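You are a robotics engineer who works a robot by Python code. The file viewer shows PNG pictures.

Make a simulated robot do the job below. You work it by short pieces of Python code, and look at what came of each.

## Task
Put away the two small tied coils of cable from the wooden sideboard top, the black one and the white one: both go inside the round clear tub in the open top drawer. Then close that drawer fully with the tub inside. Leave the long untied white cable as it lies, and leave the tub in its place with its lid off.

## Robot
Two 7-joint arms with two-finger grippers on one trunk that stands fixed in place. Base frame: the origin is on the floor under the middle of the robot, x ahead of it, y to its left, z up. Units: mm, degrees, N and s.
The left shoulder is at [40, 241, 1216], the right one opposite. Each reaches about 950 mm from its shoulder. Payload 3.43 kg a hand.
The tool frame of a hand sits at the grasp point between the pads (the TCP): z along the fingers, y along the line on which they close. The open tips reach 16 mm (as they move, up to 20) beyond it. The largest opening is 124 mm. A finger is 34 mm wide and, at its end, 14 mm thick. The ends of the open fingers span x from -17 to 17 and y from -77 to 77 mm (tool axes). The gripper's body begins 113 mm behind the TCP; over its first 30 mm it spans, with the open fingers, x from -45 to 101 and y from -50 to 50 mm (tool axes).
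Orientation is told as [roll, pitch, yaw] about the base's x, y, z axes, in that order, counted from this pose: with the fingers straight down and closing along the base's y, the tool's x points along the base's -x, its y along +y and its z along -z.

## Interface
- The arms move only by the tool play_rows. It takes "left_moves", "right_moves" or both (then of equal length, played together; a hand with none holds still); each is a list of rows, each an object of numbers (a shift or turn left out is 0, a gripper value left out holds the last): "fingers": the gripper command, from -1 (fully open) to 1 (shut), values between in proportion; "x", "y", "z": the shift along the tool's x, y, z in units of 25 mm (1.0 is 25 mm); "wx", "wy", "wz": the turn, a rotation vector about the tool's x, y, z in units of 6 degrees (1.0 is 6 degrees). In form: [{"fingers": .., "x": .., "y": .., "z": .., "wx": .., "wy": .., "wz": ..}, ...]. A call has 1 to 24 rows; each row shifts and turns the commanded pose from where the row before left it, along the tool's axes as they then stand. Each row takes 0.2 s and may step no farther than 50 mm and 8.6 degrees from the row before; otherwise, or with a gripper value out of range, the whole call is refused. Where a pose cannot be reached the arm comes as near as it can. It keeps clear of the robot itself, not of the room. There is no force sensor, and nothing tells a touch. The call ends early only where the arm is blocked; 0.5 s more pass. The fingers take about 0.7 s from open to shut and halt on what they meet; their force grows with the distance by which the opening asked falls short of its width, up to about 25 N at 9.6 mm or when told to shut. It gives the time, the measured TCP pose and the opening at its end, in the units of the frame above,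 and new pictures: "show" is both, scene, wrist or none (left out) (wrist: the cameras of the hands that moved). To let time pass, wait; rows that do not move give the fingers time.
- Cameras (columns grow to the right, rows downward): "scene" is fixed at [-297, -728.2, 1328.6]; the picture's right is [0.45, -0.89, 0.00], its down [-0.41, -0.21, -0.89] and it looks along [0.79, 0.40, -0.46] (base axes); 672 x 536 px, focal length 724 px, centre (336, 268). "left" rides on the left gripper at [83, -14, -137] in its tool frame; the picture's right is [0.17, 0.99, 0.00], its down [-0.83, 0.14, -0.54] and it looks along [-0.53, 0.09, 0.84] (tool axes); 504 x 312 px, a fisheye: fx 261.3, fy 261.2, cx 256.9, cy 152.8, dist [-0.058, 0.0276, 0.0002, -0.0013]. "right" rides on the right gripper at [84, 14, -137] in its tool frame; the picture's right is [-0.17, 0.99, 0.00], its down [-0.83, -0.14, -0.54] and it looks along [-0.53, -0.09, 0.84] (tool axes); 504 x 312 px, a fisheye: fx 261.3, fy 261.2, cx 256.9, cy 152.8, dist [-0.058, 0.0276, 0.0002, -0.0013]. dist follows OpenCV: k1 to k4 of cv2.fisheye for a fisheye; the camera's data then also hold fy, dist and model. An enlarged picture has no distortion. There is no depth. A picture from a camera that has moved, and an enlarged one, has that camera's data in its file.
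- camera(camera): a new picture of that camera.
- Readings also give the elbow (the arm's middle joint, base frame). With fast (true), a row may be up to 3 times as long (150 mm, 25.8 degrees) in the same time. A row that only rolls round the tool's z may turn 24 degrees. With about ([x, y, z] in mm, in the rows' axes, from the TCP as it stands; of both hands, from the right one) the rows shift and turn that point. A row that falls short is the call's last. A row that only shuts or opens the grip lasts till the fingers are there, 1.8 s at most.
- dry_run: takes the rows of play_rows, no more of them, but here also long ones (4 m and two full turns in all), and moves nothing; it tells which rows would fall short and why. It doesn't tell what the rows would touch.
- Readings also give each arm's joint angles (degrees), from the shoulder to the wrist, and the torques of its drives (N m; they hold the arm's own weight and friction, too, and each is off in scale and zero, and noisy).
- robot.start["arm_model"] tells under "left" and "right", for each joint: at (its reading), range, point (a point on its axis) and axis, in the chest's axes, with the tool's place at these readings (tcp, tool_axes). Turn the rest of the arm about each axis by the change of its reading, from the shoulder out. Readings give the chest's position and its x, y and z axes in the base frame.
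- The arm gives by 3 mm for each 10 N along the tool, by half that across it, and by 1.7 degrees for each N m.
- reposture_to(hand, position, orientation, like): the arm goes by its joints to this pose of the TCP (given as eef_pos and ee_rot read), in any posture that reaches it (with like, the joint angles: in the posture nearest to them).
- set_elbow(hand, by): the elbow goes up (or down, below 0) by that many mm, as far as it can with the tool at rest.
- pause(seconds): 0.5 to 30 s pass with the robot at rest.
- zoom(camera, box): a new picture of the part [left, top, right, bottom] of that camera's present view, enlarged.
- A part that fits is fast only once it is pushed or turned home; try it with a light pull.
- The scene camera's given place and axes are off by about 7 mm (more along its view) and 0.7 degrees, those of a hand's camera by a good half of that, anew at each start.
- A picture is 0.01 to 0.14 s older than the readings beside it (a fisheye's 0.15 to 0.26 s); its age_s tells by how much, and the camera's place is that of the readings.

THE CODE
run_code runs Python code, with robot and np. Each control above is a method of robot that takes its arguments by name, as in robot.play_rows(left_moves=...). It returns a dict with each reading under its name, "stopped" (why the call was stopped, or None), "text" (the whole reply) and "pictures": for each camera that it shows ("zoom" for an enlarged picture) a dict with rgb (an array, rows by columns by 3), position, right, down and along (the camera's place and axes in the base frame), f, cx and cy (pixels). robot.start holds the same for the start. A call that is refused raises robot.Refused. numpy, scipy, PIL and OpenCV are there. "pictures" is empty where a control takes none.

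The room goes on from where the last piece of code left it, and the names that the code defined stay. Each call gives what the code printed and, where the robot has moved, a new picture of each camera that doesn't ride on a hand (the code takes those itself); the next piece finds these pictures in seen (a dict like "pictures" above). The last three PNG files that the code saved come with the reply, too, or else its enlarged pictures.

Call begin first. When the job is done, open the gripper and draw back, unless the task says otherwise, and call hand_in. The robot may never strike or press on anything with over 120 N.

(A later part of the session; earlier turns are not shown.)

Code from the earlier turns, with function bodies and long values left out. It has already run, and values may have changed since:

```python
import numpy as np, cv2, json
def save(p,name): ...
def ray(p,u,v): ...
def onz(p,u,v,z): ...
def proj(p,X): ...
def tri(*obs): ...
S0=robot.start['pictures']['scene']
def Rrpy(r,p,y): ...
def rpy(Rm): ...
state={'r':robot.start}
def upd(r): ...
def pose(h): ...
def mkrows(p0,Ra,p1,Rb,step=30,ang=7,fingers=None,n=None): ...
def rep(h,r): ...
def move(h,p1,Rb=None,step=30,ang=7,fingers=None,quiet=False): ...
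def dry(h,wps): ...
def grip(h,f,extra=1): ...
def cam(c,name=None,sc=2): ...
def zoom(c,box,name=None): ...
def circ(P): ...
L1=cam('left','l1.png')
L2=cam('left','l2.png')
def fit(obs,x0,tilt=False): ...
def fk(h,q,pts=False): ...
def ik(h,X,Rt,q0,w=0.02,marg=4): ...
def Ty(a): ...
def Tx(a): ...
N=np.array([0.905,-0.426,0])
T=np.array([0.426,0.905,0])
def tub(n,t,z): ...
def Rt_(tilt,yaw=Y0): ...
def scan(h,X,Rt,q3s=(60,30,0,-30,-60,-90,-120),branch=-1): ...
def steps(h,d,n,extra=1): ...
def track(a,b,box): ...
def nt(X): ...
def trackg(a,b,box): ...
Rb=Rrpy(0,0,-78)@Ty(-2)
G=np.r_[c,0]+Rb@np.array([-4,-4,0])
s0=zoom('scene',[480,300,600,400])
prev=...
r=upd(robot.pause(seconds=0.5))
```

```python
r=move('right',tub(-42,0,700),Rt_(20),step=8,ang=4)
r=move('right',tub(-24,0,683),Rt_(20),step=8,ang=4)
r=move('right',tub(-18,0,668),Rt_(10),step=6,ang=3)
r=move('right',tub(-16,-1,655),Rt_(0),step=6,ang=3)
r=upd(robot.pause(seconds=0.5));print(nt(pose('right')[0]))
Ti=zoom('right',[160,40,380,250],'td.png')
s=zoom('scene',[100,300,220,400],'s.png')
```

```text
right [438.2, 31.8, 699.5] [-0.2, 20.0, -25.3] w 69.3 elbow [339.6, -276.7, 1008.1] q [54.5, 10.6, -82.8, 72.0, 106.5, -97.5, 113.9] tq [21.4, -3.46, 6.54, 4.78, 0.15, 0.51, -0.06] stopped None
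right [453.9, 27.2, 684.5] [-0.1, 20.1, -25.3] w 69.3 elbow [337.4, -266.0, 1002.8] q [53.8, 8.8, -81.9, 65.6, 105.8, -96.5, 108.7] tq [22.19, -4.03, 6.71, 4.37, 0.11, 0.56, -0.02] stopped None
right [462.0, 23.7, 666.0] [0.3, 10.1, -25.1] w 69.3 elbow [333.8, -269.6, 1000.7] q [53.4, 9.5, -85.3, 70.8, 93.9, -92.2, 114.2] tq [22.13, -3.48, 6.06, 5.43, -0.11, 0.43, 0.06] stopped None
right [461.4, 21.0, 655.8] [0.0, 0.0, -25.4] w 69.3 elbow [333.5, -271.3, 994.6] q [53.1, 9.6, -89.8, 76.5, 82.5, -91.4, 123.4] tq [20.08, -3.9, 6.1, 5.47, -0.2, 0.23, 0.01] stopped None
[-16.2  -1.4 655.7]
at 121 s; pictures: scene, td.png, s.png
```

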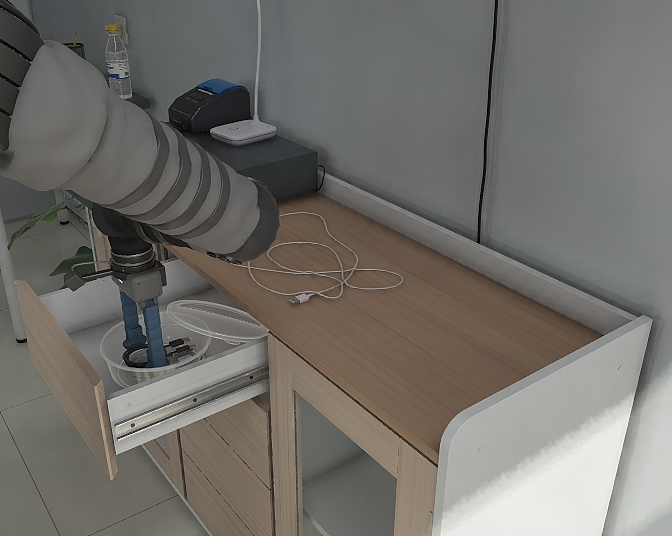

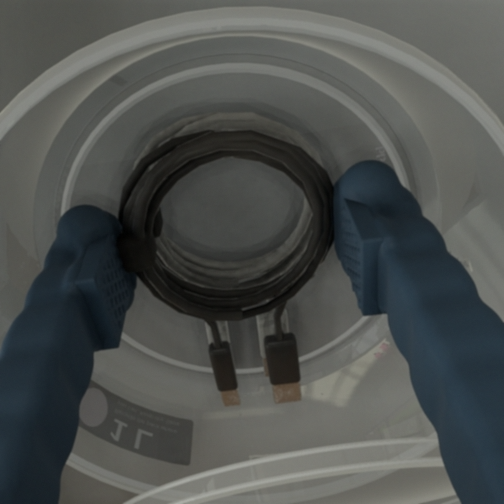

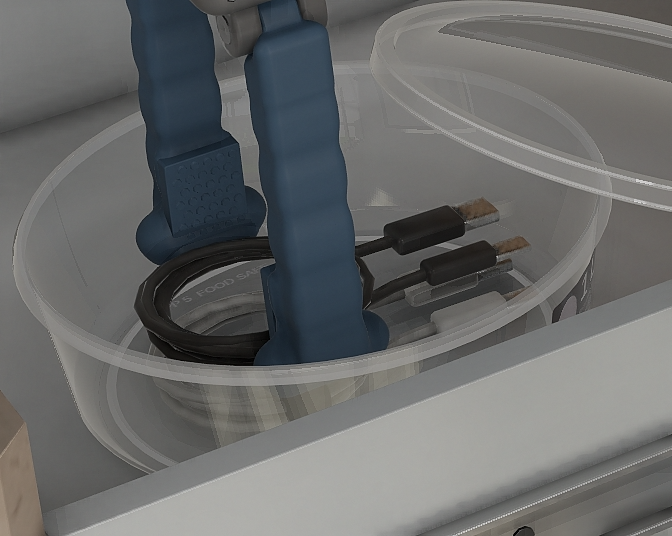

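```python
steps('right',[0,0,-2.4],3,extra=2)
s=zoom('scene',[100,300,220,400],'s0.png')
r=upd(robot.play_rows(right_moves=[{'fingers':f} for f in (-0.1,-0.2,-0.3,-0.36)]+[{}]*3));rep('right',r)
steps('right',[0,0,10],3,extra=0)
r=move('right',tub(-20,0,800),Rt_(0),step=20)
r=upd(robot.pause(seconds=0.5))
Tj=zoom('right',[160,20,380,230],'tg.png')
s=zoom('scene',[90,280,280,400],'s.png')
```

```text
[460.9, 20.2, 653.4] [-0.1, 0.0, -25.4] 69.3 [19.9, -4.03, 6.56, 4.64, -0.21, 0.38, -0.03] None
[462.5, 20.8, 650.4] [-0.1, 0.0, -25.4] 69.3 [20.3, -4.06, 6.49, 4.92, -0.34, 0.38, 0.0] None
[462.1, 21.5, 649.9] [0.0, -0.3, -25.4] 69.3 [18.87, -3.48, 5.72, 5.31, -0.26, 0.59, -0.09] None
right [460.6, 20.2, 646.8] [-0.1, 0.1, -25.3] w 84.3 elbow [330.6, -271.4, 992.7] q [52.4, 9.3, -89.8, 75.1, 81.7, -90.3, 122.2] tq [20.92, -3.78, 6.64, 5.14, -0.17, 0.29, -0.08] stopped None
[461.2, 20.9, 656.3] [-0.1, 0.1, -25.2] 84.3 [20.7, -3.05, 6.78, 5.08, -0.05, 0.27, 0.08] None
[462.0, 20.5, 667.2] [-0.2, 0.1, -25.3] 84.3 [20.93, -3.2, 6.75, 5.02, -0.12, 0.18, 0.04] None
[461.6, 19.9, 677.2] [-0.2, 0.1, -25.3] 84.3 [21.54, -3.46, 7.14, 4.66, -0.04, 0.2, 0.03] None
right [459.0, 25.1, 801.0] [0.2, -0.1, -25.3] w 84.3 elbow [373.8, -296.0, 1067.4] q [65.5, 13.8, -87.1, 94.0, 100.2, -107.3, 139.4] tq [22.12, -2.21, 8.43, 3.28, -0.02, 0.24, 0.05] stopped None
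at 130 s; pictures: scene, s0.png, tg.png, s.png
```

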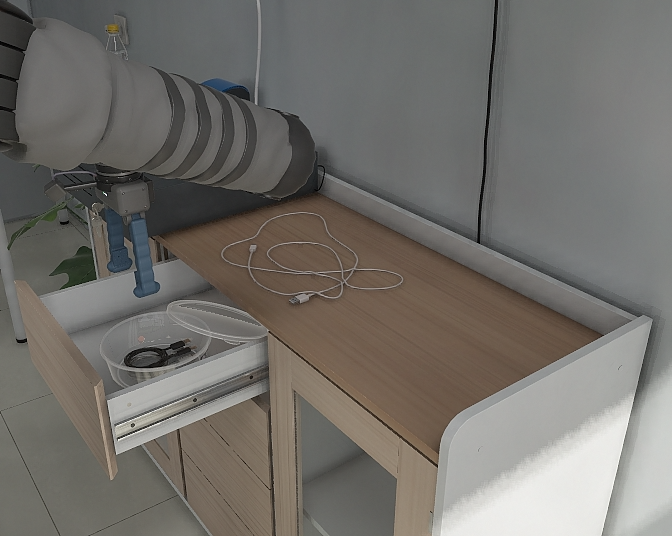

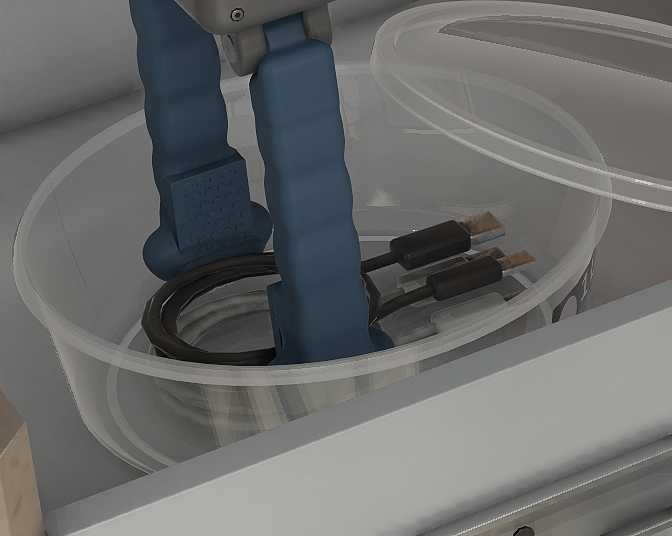

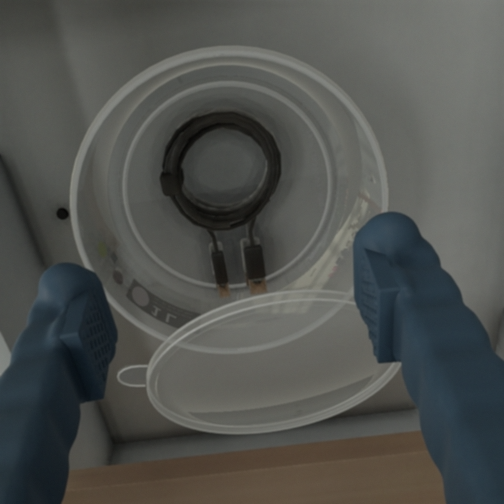

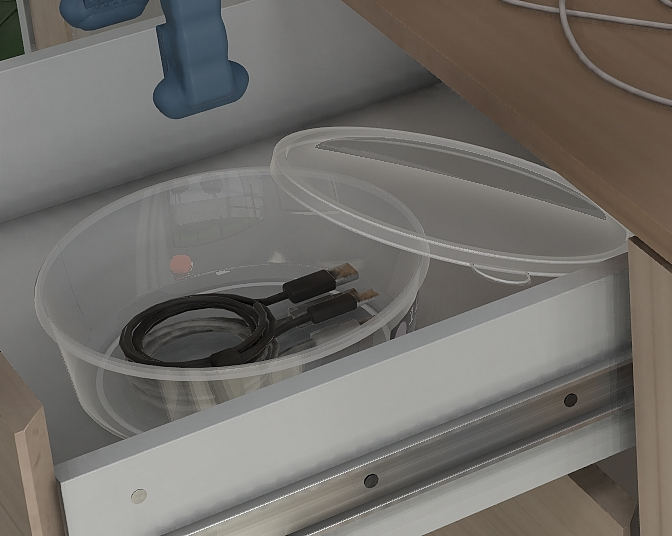

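```python
r=move('right',tub(-20,0,850),Rt_(0),step=25)
r=move('right',tub(-110,-20,860),Rt_(5),step=25,fingers=-1)
r=upd(robot.pause(seconds=0.5))
R7=cam('right','r7.png')
r=move('right',tub(-30,-260,880),Rt_(10),step=25)
r=upd(robot.pause(seconds=0.5))
R8=cam('right','r8.png')
```

```text
right [456.6, 22.8, 849.3] [0.1, -0.1, -25.3] w 84.3 elbow [382.4, -306.6, 1098.2] q [71.1, 14.6, -87.0, 97.8, 107.2, -110.2, 143.5] tq [22.8, -2.44, 8.58, 2.89, -0.13, 0.21, 0.01] stopped None
right [368.0, 44.7, 860.2] [-0.1, 5.0, -24.9] w 123.8 elbow [384.0, -297.2, 1104.3] q [71.8, 13.7, -89.5, 108.6, 111.4, -108.9, 154.6] tq [19.3, -1.4, 7.97, 3.66, 0.06, 0.38, -0.09] stopped None
right [340.4, -207.0, 881.8] [0.1, 10.1, -25.2] w 123.8 elbow [246.1, -531.6, 1137.0] q [68.0, 57.5, -82.3, 130.5, 117.7, -106.5, 131.2] tq [15.47, 2.6, 6.97, 2.89, 0.12, 0.33, -0.02] stopped None
at 136 s; pictures: scene, r7.png, r8.png
```

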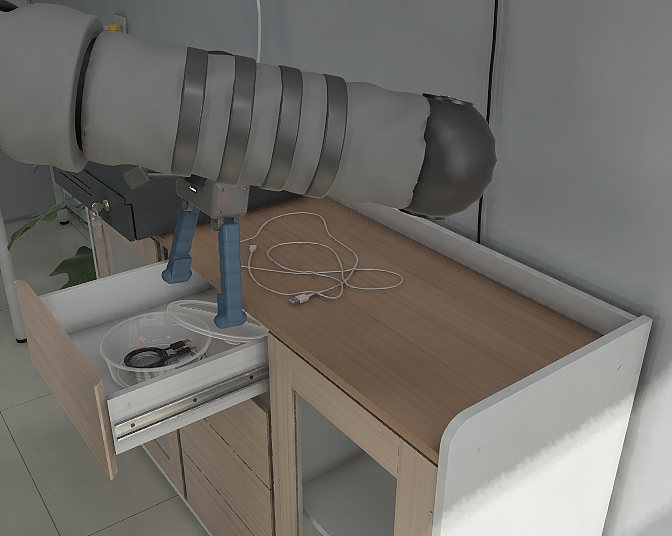

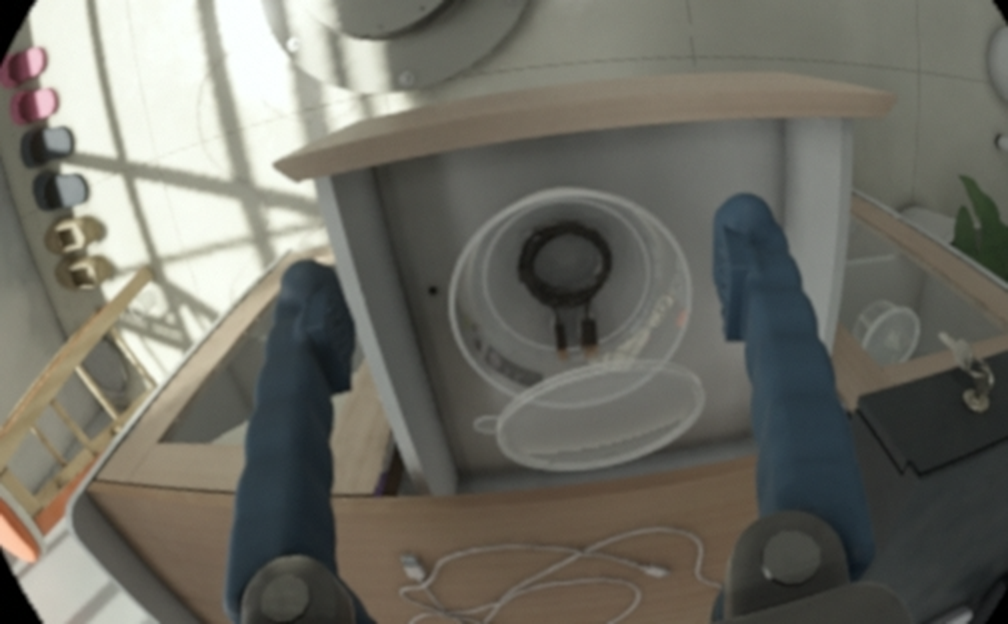

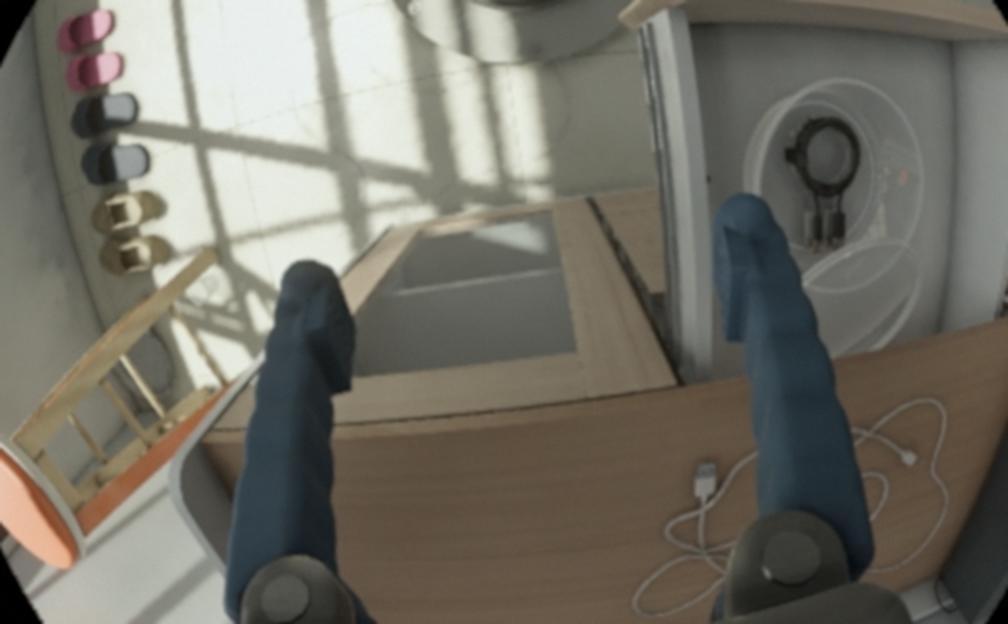

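```python
def tn(*o):
    X,e=tri(*o);return nt(X),e
np.set_printoptions(suppress=True)
print('front R outer',tn((R7,137.5,82),(R8,309.5,8.5)),tn((R7,137.5,82),(L2,116.5,90)))
print('front L outer',tn((R7,448,48),(L2,390,129),(L1,405,39)))
print('front bottom R',tn((R7,180,60),(L2,157,66)),tn((S0,111,480),(L2,157,66)))
print('front bottom L',tn((R7,393,36),(L2,352,95)))
print('door top corner',tn((R8,339,192),(S0,269,334)),tn((R8,339,192),(R7,187,246)))
print('top edge R8',[nt(onz(R8,u,v,753)) for u,v in [(170,220),(260,209),(335,198),(420,184),(490,167)]])
print('top edge R7',[nt(onz(R7,u,v,753)) for u,v in [(190,251),(280,247),(370,234)]])
print('lock',tn((R7,488,199),(L1,432,190),(S0,106,206)))
print('key',tn((R7,474,168),(L1,425,166)))
```

```text
front R outer (array([-141.1, -180. ,  678.8]), [6.1, 6.1]) (array([-151.5, -157.2,  723.7]), [0.5, 0.5])
front L outer (array([-149.6,  219.2,  730.2]), [7.5, 4.7, 3.7])
front bottom R (array([-153.7, -156.8,  554.2]), [2.1, 2.1]) (array([-150.6, -159.9,  552.9]), [3.2, 3.2])
front bottom L (array([-157.3,  205.7,  602.2]), [6.2, 6.2])
door top corner (array([ 134.4, -166.8,  700.8]), [1.3, 1.3]) (array([ 115. , -173.4,  727.5]), [0.3, 0.3])
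top edge R8 [array([ 111.4, -413.6,  753. ]), array([ 106.7, -283.6,  753. ]), array([ 106.7, -185. ,  753. ]), array([112. , -52.7, 753. ]), array([114.8, 109.4, 753. ])]
top edge R7 [array([  99.1, -157.1,  753. ]), array([104.2, -21.6, 753. ]), array([108.7, 114.2, 753. ])]
lock (array([ 59.3, 300.8, 788.8]), [9.7, 10.0, 10.0])
key (array([ 25.8, 294.7, 752.9]), [1.2, 1.2])
at 136 s; pictures: none, as the robot has not moved
```

```python
r=move('right',tub(20,-330,900),Rt_(0),step=25)
for tl in (-50,-40):
    Rp=Rt_(tl)
    print(tl)
    dry('left',[(tub(-215,120,860),Rt_(tl/2)),(tub(-215,30,800),Rp),(tub(-215,30,680),Rp),(tub(-50,30,680),Rp),(tub(95,30,680),Rp)])
print(state['r']['left_joint angles'])
```

```text
right [352.8, -290.2, 898.9] [-0.2, 0.3, -25.3] w 123.8 elbow [182.9, -575.7, 1162.6] q [66.7, 70.4, -78.1, 135.3, 111.8, -107.4, 123.9] tq [13.24, 3.51, 6.84, 2.24, -0.16, 0.22, -0.06] stopped None
-50
left hand would fall short: row 1, 2, 3, 4 (row 1: joint 4 at its end (1 is at the shoulder); short by 120.0 mm and 15.0 degrees; another posture of the arm reaches the last pose)
-40
left hand would fall short: row 1, 2, 3, 4 (row 1: joint 4 at its end (1 is at the shoulder); short by 104.0 mm and 10.0 degrees; another posture of the arm reaches the last pose)
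[72.2, 90.2, -76.6, 133.9, 120.3, -105.1, 50.7]
at 138 s; pictures: scene
```

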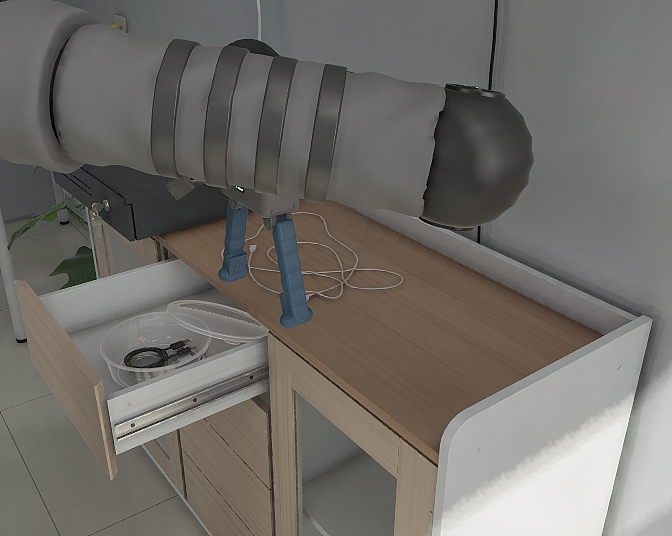

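```python
Rp=Rt_(-32)
dry('left',[(tub(-200,150,860),Rt_(0)),(tub(-210,30,780),Rt_(0)),(tub(-212,30,720),Rt_(-12)),(tub(-205,30,672),Rp),(tub(-50,30,672),Rp),(tub(95,30,672),Rp)])
```

```text
every row is in reach
at 138 s; pictures: scene
```

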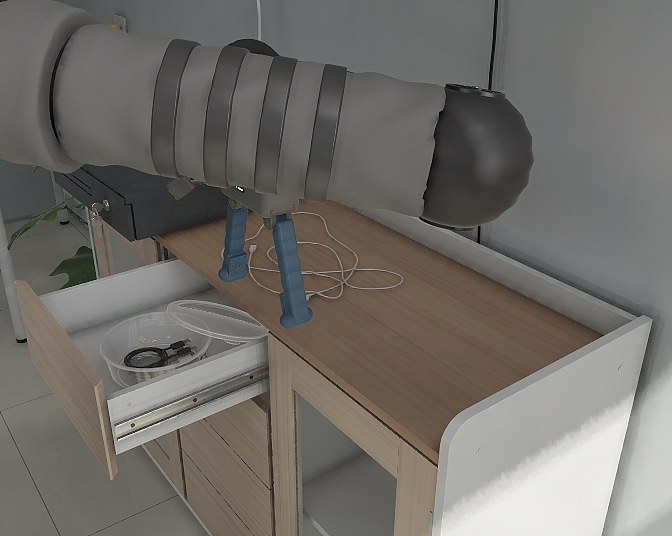

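```python
r=move('left',tub(-200,150,860),Rt_(0),step=25,fingers=0.95)
r=move('left',tub(-210,30,780),Rt_(0),step=20)
r=move('left',tub(-212,30,720),Rt_(-12),step=15,ang=5)
r=move('left',tub(-205,30,672),Rp,step=15,ang=5)
r=upd(robot.pause(seconds=0.5));print(nt(pose('left')[0]))
L3=cam('left','l3.png');R9=cam('right','r9.png')
```

```text
left [358.5, 234.8, 858.9] [0.2, 0.4, -25.3] w 2.8 elbow [237.7, 542.4, 1135.8] q [67.0, 59.7, -85.7, 132.7, 104.3, -105.1, 81.0] tq [13.42, 4.13, 7.16, 0.27, -0.19, -0.02, 0.02] stopped None
left [299.7, 130.7, 782.2] [0.0, 0.1, -25.5] w 2.8 elbow [284.9, 462.9, 1059.8] q [58.0, 42.3, -94.3, 132.7, 88.8, -106.0, 100.3] tq [14.37, 2.37, 6.39, 2.34, -0.26, 0.02, 0.11] stopped None
left [296.8, 133.5, 720.6] [0.1, -12.5, -25.1] w 2.8 elbow [233.4, 483.0, 1016.8] q [44.7, 46.2, -96.2, 132.1, 57.4, -94.5, 95.6] tq [11.0, 4.39, 5.12, 3.78, -0.46, 0.09, 0.03] stopped None
left [303.4, 130.5, 671.9] [-0.1, -31.7, -25.2] w 2.8 elbow [174.5, 498.9, 990.1] q [31.9, 49.6, -99.5, 126.6, 14.9, -75.9, 97.3] tq [8.11, 7.05, 3.78, 4.28, -0.7, 0.02, 0.05] stopped None
[-205.8   30.4  671.8]
at 146 s; pictures: scene, l3.png, r9.png
```

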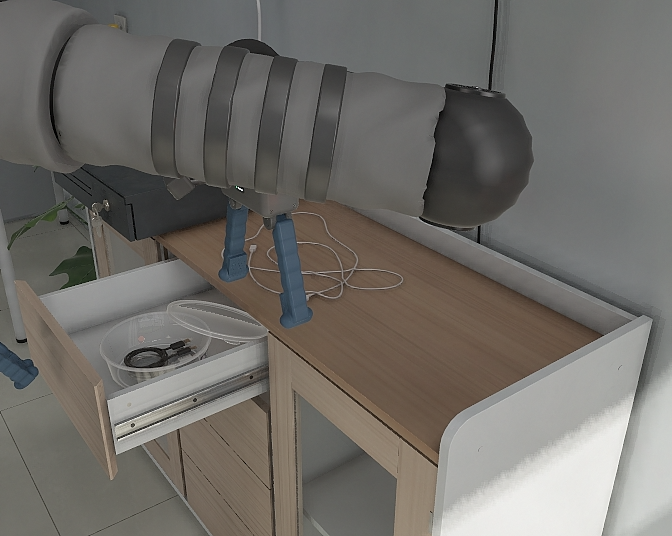

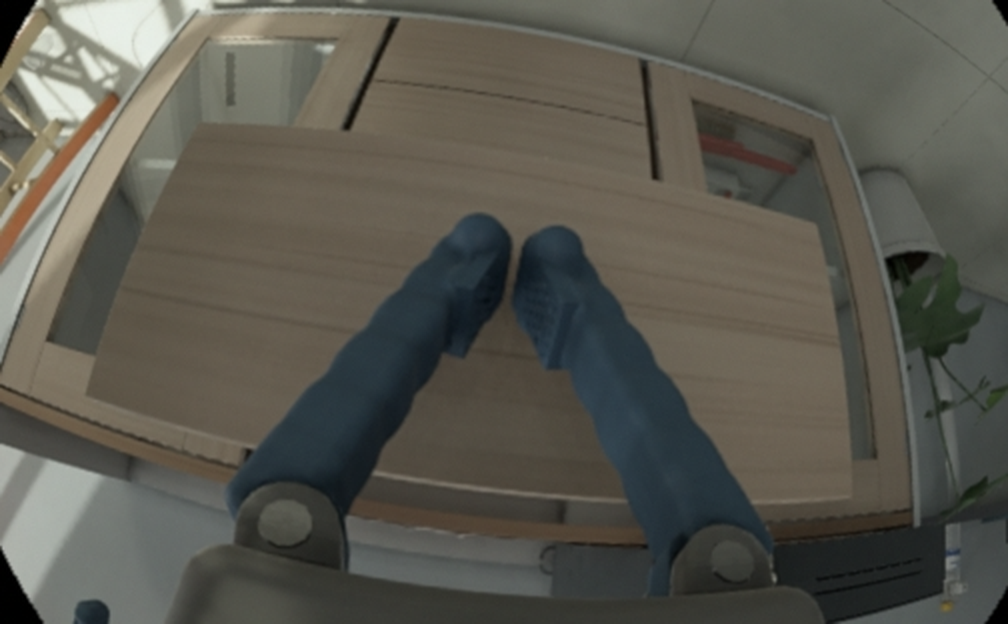

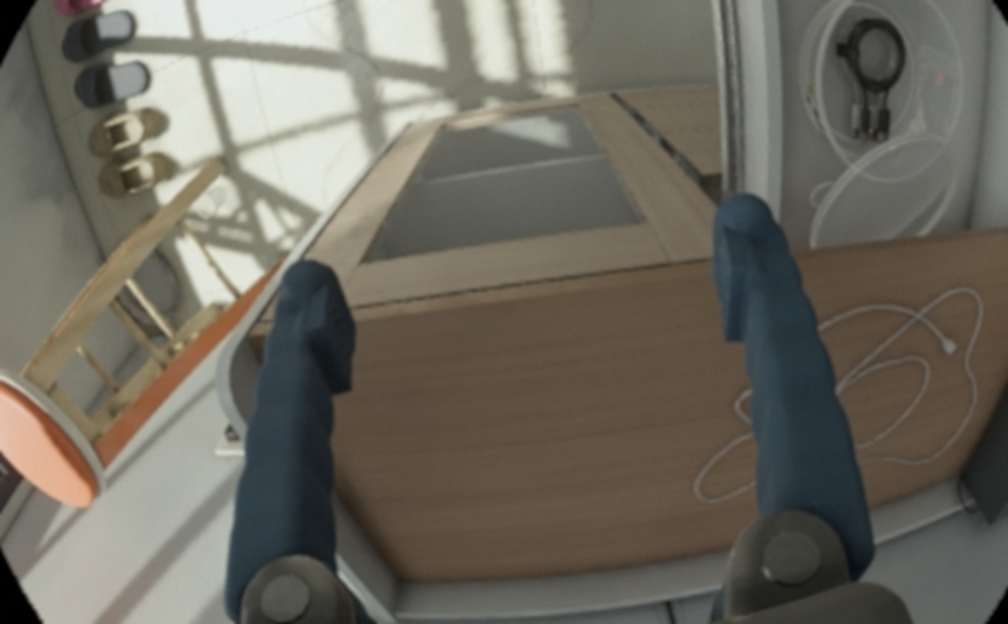

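```python
r=move('left',tub(-160,30,672),Rp,step=4)
print(nt(pose('left')[0]))
s=zoom('scene',[0,260,300,500],'s0.png')
r=move('left',tub(-85,30,672),Rp,step=5)
print(nt(pose('left')[0]))
s=zoom('scene',[40,250,320,480],'s.png')
```

```text
left [342.7, 111.8, 672.2] [-0.1, -32.2, -25.3] w 2.2 elbow [193.7, 481.3, 985.4] q [34.8, 46.0, -97.0, 122.7, 19.7, -74.7, 94.5] tq [12.1, 3.13, 5.9, 4.11, -0.95, 0.17, -0.08] stopped None
[-162.1   30.2  672.2]
left [414.3, 79.3, 670.8] [-0.1, -32.0, -24.9] w 2.2 elbow [245.0, 446.6, 985.9] q [41.8, 38.6, -95.6, 113.4, 28.6, -72.0, 90.6] tq [15.48, 1.76, 7.58, 3.58, -1.09, 0.24, 0.08] stopped None
[-83.5  31.2 670.8]
at 152 s; pictures: scene, s0.png, s.png
```

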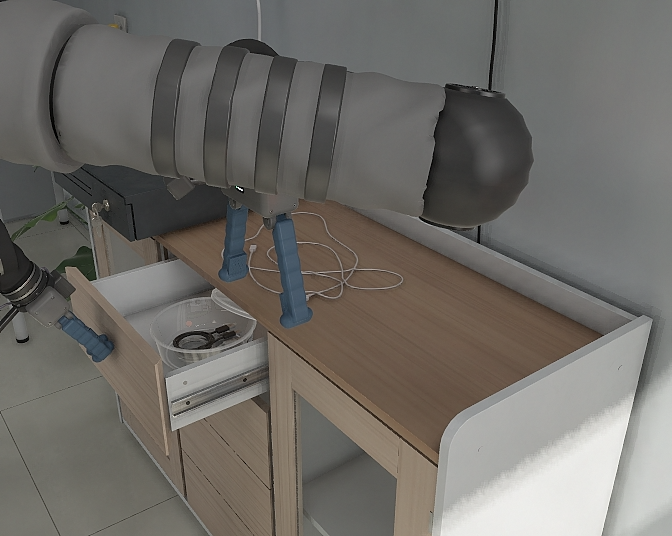

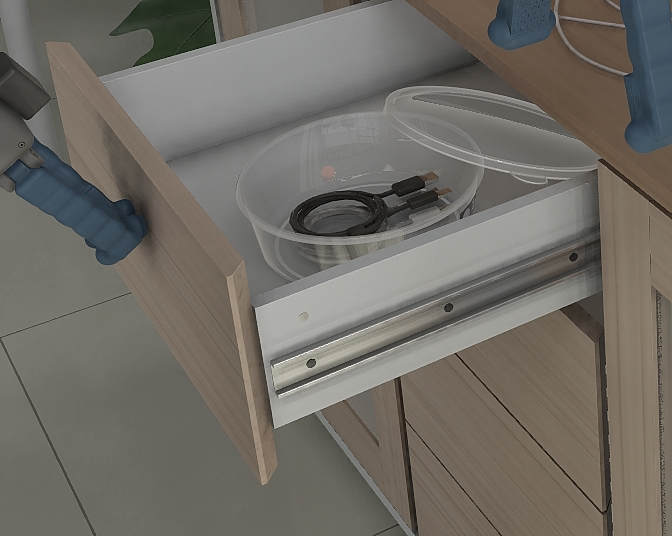

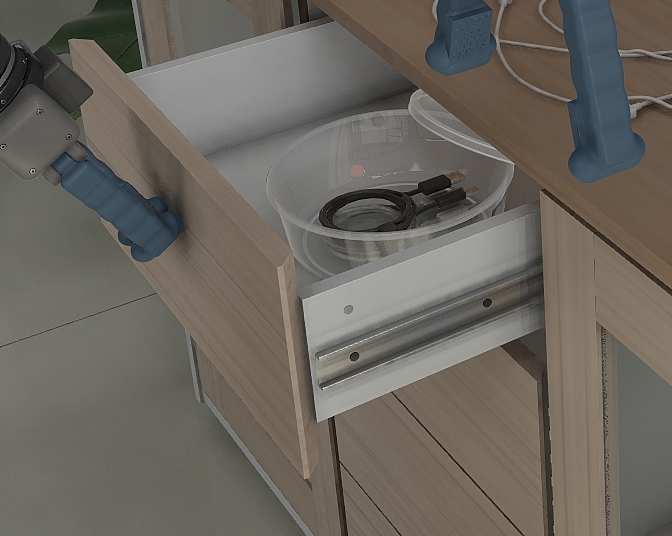

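```python
r=move('left',tub(0,30,672),Rp,step=5)
print(nt(pose('left')[0]))
s=zoom('scene',[80,230,340,460],'s0.png')
r=move('left',tub(58,30,672),Rp,step=4)
print(nt(pose('left')[0]))
s=zoom('scene',[120,220,340,440],'s.png')
```

```text
left [487.7, 42.6, 671.6] [0.0, -31.9, -25.0] w 2.2 elbow [281.6, 398.8, 994.3] q [47.7, 30.5, -94.0, 101.1, 36.3, -67.4, 84.3] tq [19.05, -0.64, 9.19, 2.44, -1.24, 0.29, -0.03] stopped None
[ -1.4  29.3 671.6]
left [541.5, 17.1, 673.1] [0.0, -31.9, -25.0] w 2.2 elbow [309.2, 362.8, 1000.2] q [51.5, 24.1, -93.7, 90.2, 41.1, -62.8, 78.8] tq [21.74, -1.42, 8.37, 1.62, -1.21, 0.4, 0.09] stopped None
[ 58.1  29.1 673.1]
at 159 s; pictures: scene, s0.png, s.png
```

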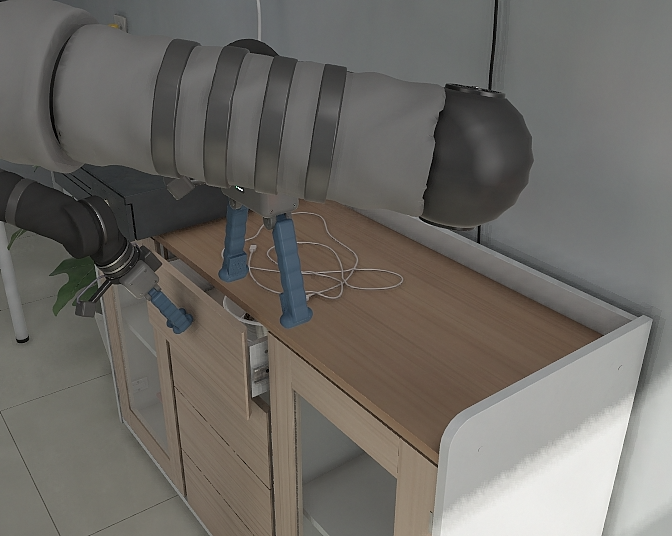

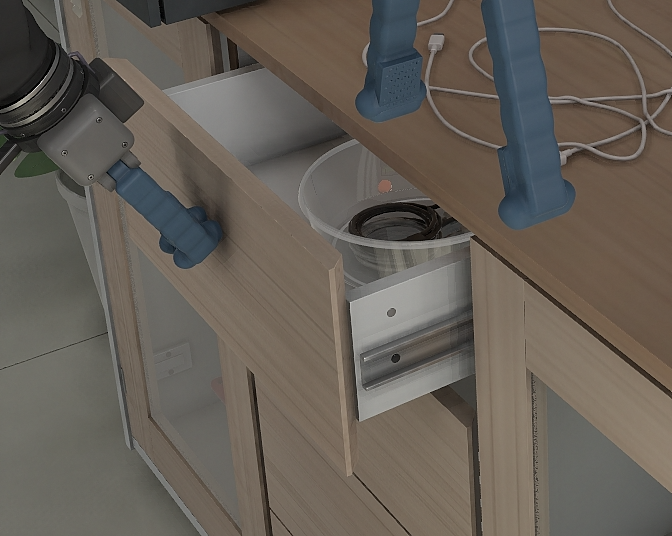

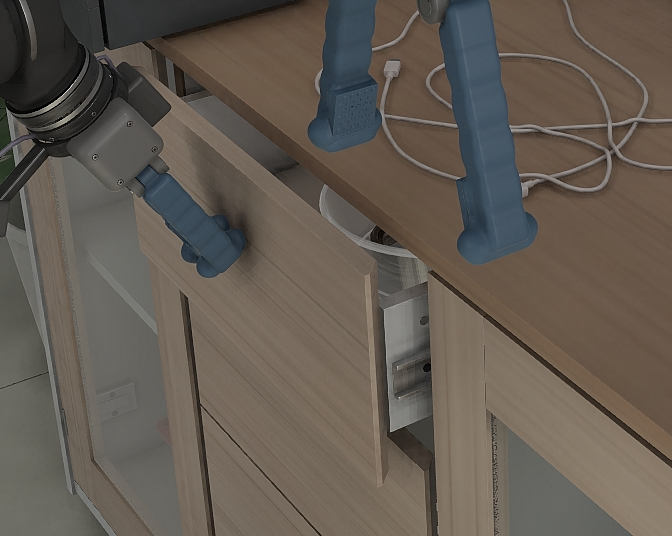

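```python
def tq(): return state['r']['left_joint torques']
r=move('left',tub(80,30,672),Rp,step=4)
box=[215,320,315,430]
s0=zoom('scene',box,'s0.png');print(s0['rgb'].shape,s0['f'])
for i in range(2):
    steps('left',N*3,1,extra=2);print(nt(pose('left')[0]))
s=zoom('scene',box,'s.png')
```

```text
left [562.0, 8.4, 672.9] [-0.1, -31.9, -25.6] w 1.8 elbow [318.9, 347.7, 1002.0] q [52.8, 21.9, -93.5, 85.6, 43.1, -60.1, 75.2] tq [20.93, -0.52, 8.8, 1.24, -0.96, 0.08, 0.07] stopped None
(536, 672, 3) 3528.7
[564.7, 7.6, 672.1] [0.0, -32.0, -25.6] 0.0 [21.58, -1.68, 8.87, 1.23, -0.93, 0.35, 0.05] None
[ 83.2  30.4 672.1]
[568.8, 5.1, 671.9] [0.0, -32.0, -25.6] 2.4 [19.74, -1.26, 7.66, 1.7, -0.68, 0.21, 0.07] None
[ 88.   29.9 671.9]
at 163 s; pictures: scene, s0.png, s.png
```

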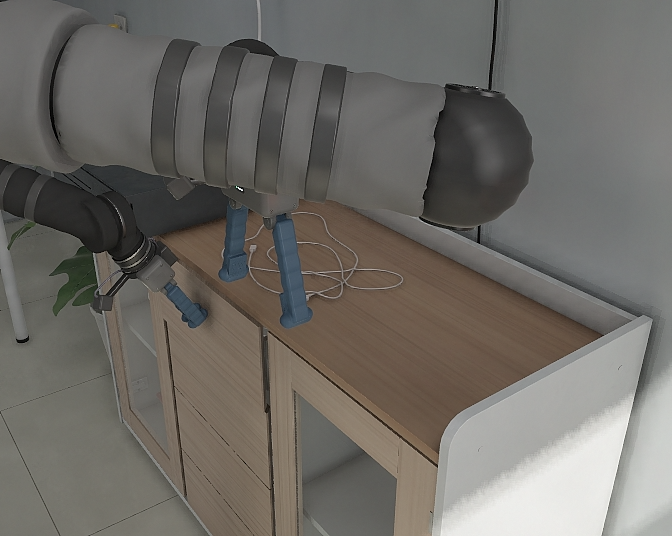

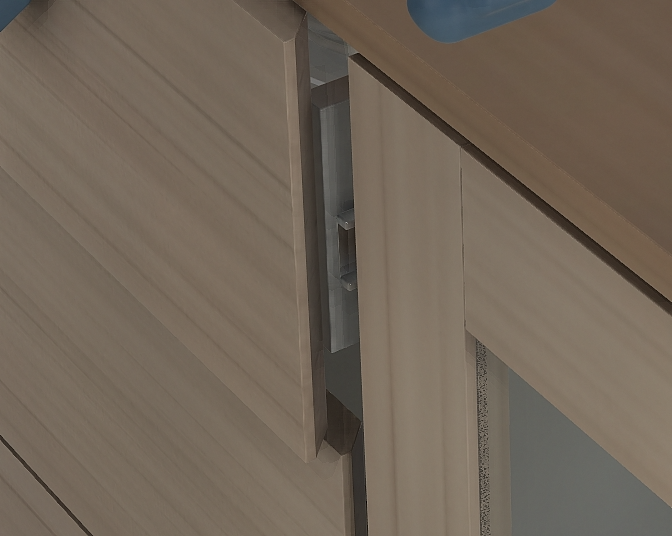

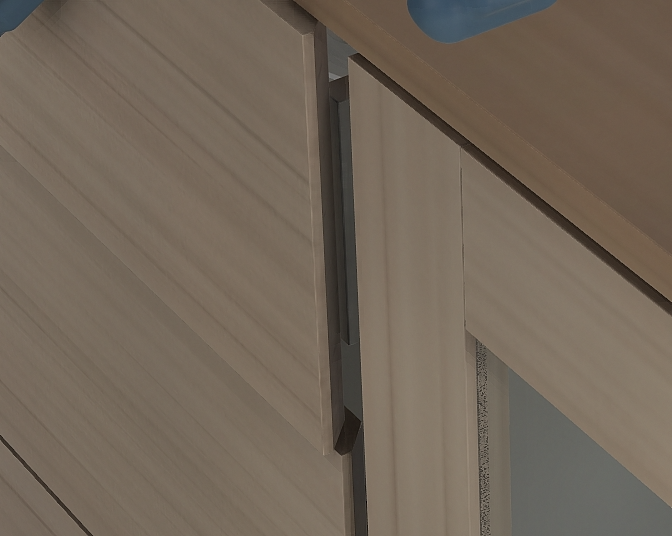

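```python
def edge(p):
    g=cv2.cvtColor(p['rgb'],cv2.COLOR_RGB2GRAY).astype(float)
    out=[]
    for y0 in (150,300):
        row=g[y0:y0+12,280:345].mean(0);d=np.diff(cv2.GaussianBlur(row[None],(0,0),1)[0]);out.append(280+int(np.argmin(d)))
    return out
print(edge(s0),edge(s))
prev=s
for i in range(5):
    steps('left',N*2.5,1,extra=2)
    s=zoom('scene',box,'s.png');d=trackg(prev,s,(150,60,330,260));print(nt(pose('left')[0]),edge(s),d);prev=s
    if abs(d[0])<=1 and i>=1: break
```

```text
[300, 307] [318, 326]
[572.2, 4.2, 671.4] [-0.1, -32.0, -25.5] 3.1 [20.38, -0.67, 7.78, 1.32, -0.47, 0.2, 0.01] None
[ 91.4  30.5 671.4] [336, 334] (14, -10, 0.92)
[573.0, 2.0, 670.7] [-0.1, -32.0, -25.5] 3.1 [20.21, -1.22, 8.37, 1.13, -0.57, 0.17, -0.01] None
[ 93.1  28.9 670.7] [337, 334] (0, -1, 0.91)
at 164 s; pictures: scene, s.png
```

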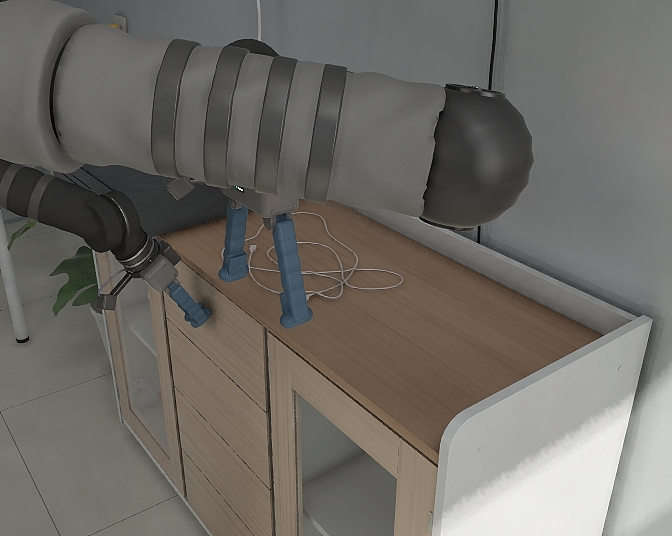

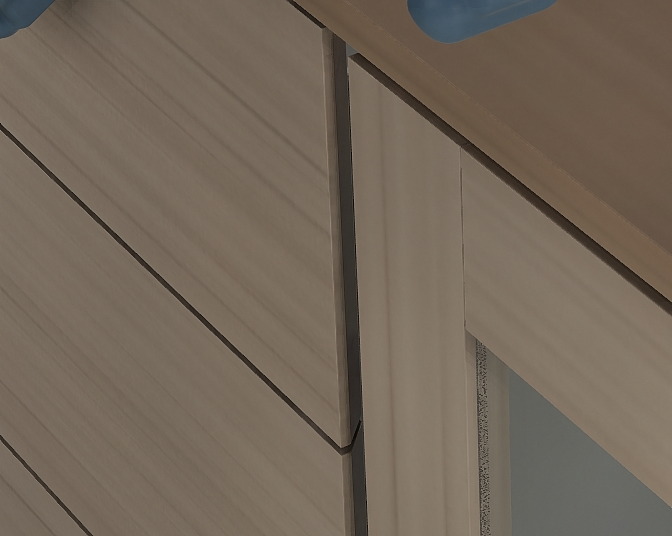

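```python
r=move('left',tub(-60,30,690),Rp,step=15)
r=move('left',tub(-130,60,760),Rt_(-10),step=20,fingers=-1)
r=move('right',tub(-20,-400,980),Rt_(0),step=25)
r=upd(robot.pause(seconds=3))
s2=zoom('scene',box,'s.png');print(edge(s2),trackg(s,s2,(150,60,330,260)))
L4=cam('left','l4.png')
s3=zoom('scene',[130,170,450,400],'s3.png')
```

```text
left [434.5, 68.0, 690.3] [0.0, -32.0, -25.2] w 3.1 elbow [254.9, 440.8, 992.5] q [44.4, 37.4, -93.9, 113.5, 33.3, -73.6, 88.9] tq [13.48, 3.36, 6.42, 3.78, -0.64, -0.13, 0.05] stopped None
left [384.2, 127.2, 761.4] [0.0, -10.5, -25.3] w 124.2 elbow [285.3, 469.1, 1059.6] q [58.0, 43.3, -93.6, 124.1, 74.4, -92.3, 87.8] tq [16.39, 2.05, 7.54, 1.57, -0.33, -0.08, 0.08] stopped None
right [303.7, -330.3, 963.8] [0.2, -0.2, -25.3] w 123.8 elbow [110.0, -602.6, 1203.8] q [72.6, 83.9, -73.4, 144.0, 124.0, -110.7, 121.1] tq [9.25, 2.48, 6.38, 1.02, 0.04, 0.17, 0.02] stopped None
[337, 334] (0, 0, 0.94)
at 173 s; pictures: scene, s.png, l4.png, s3.png
```

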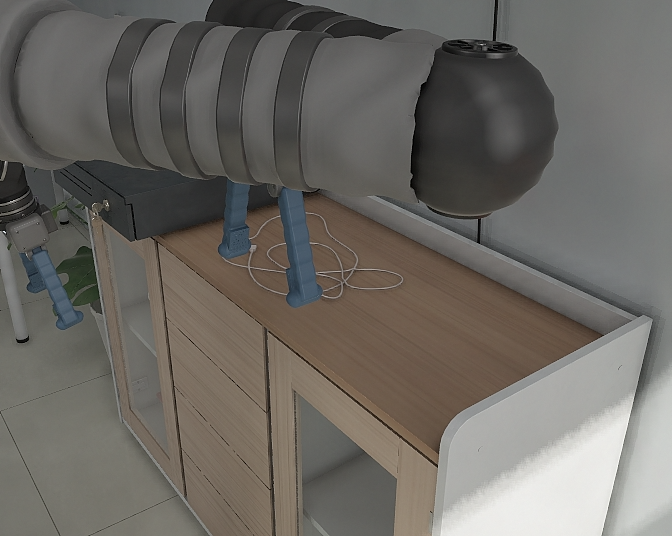

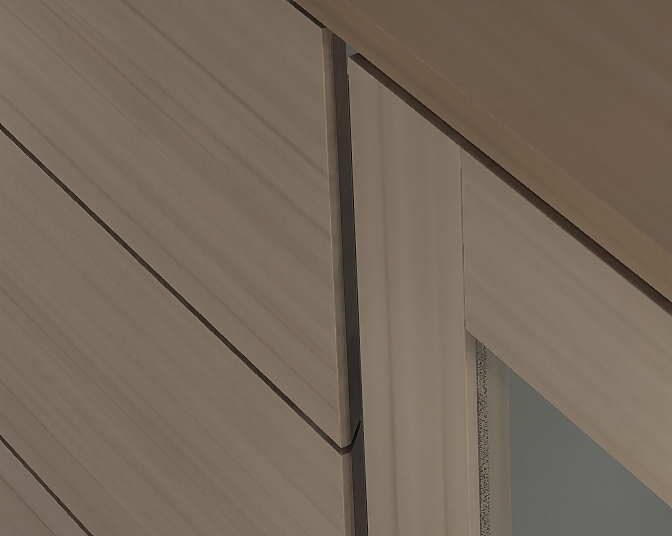

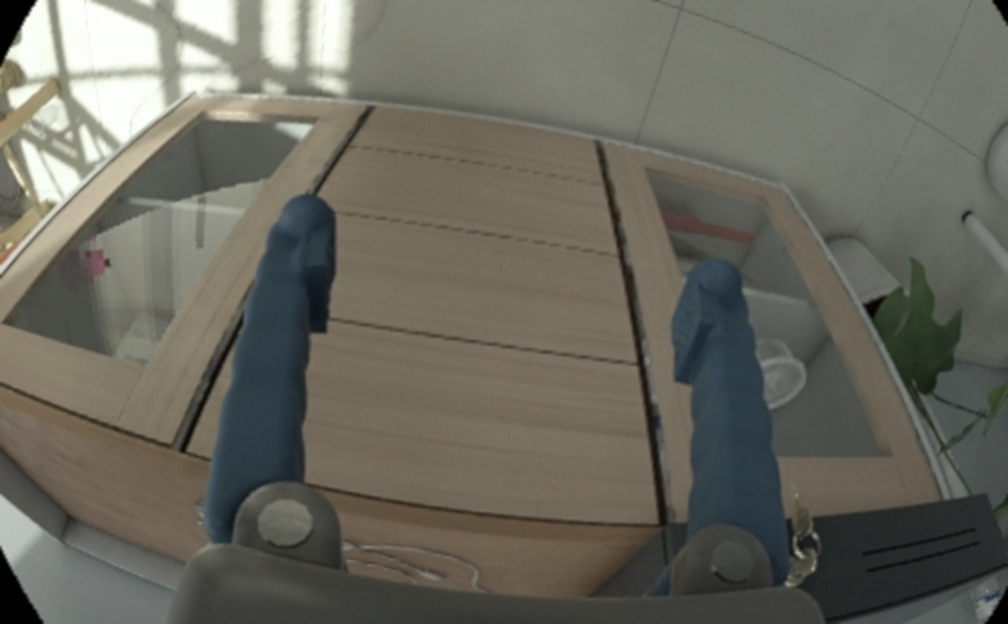

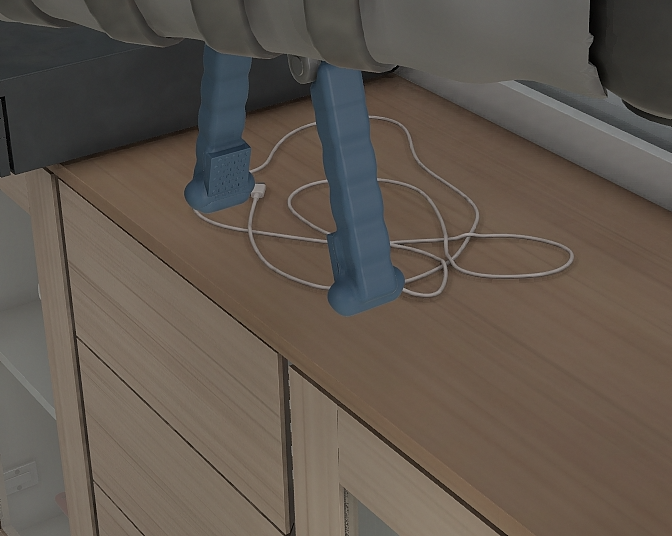

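Request:
hand_in()

```text
Handed in.
```

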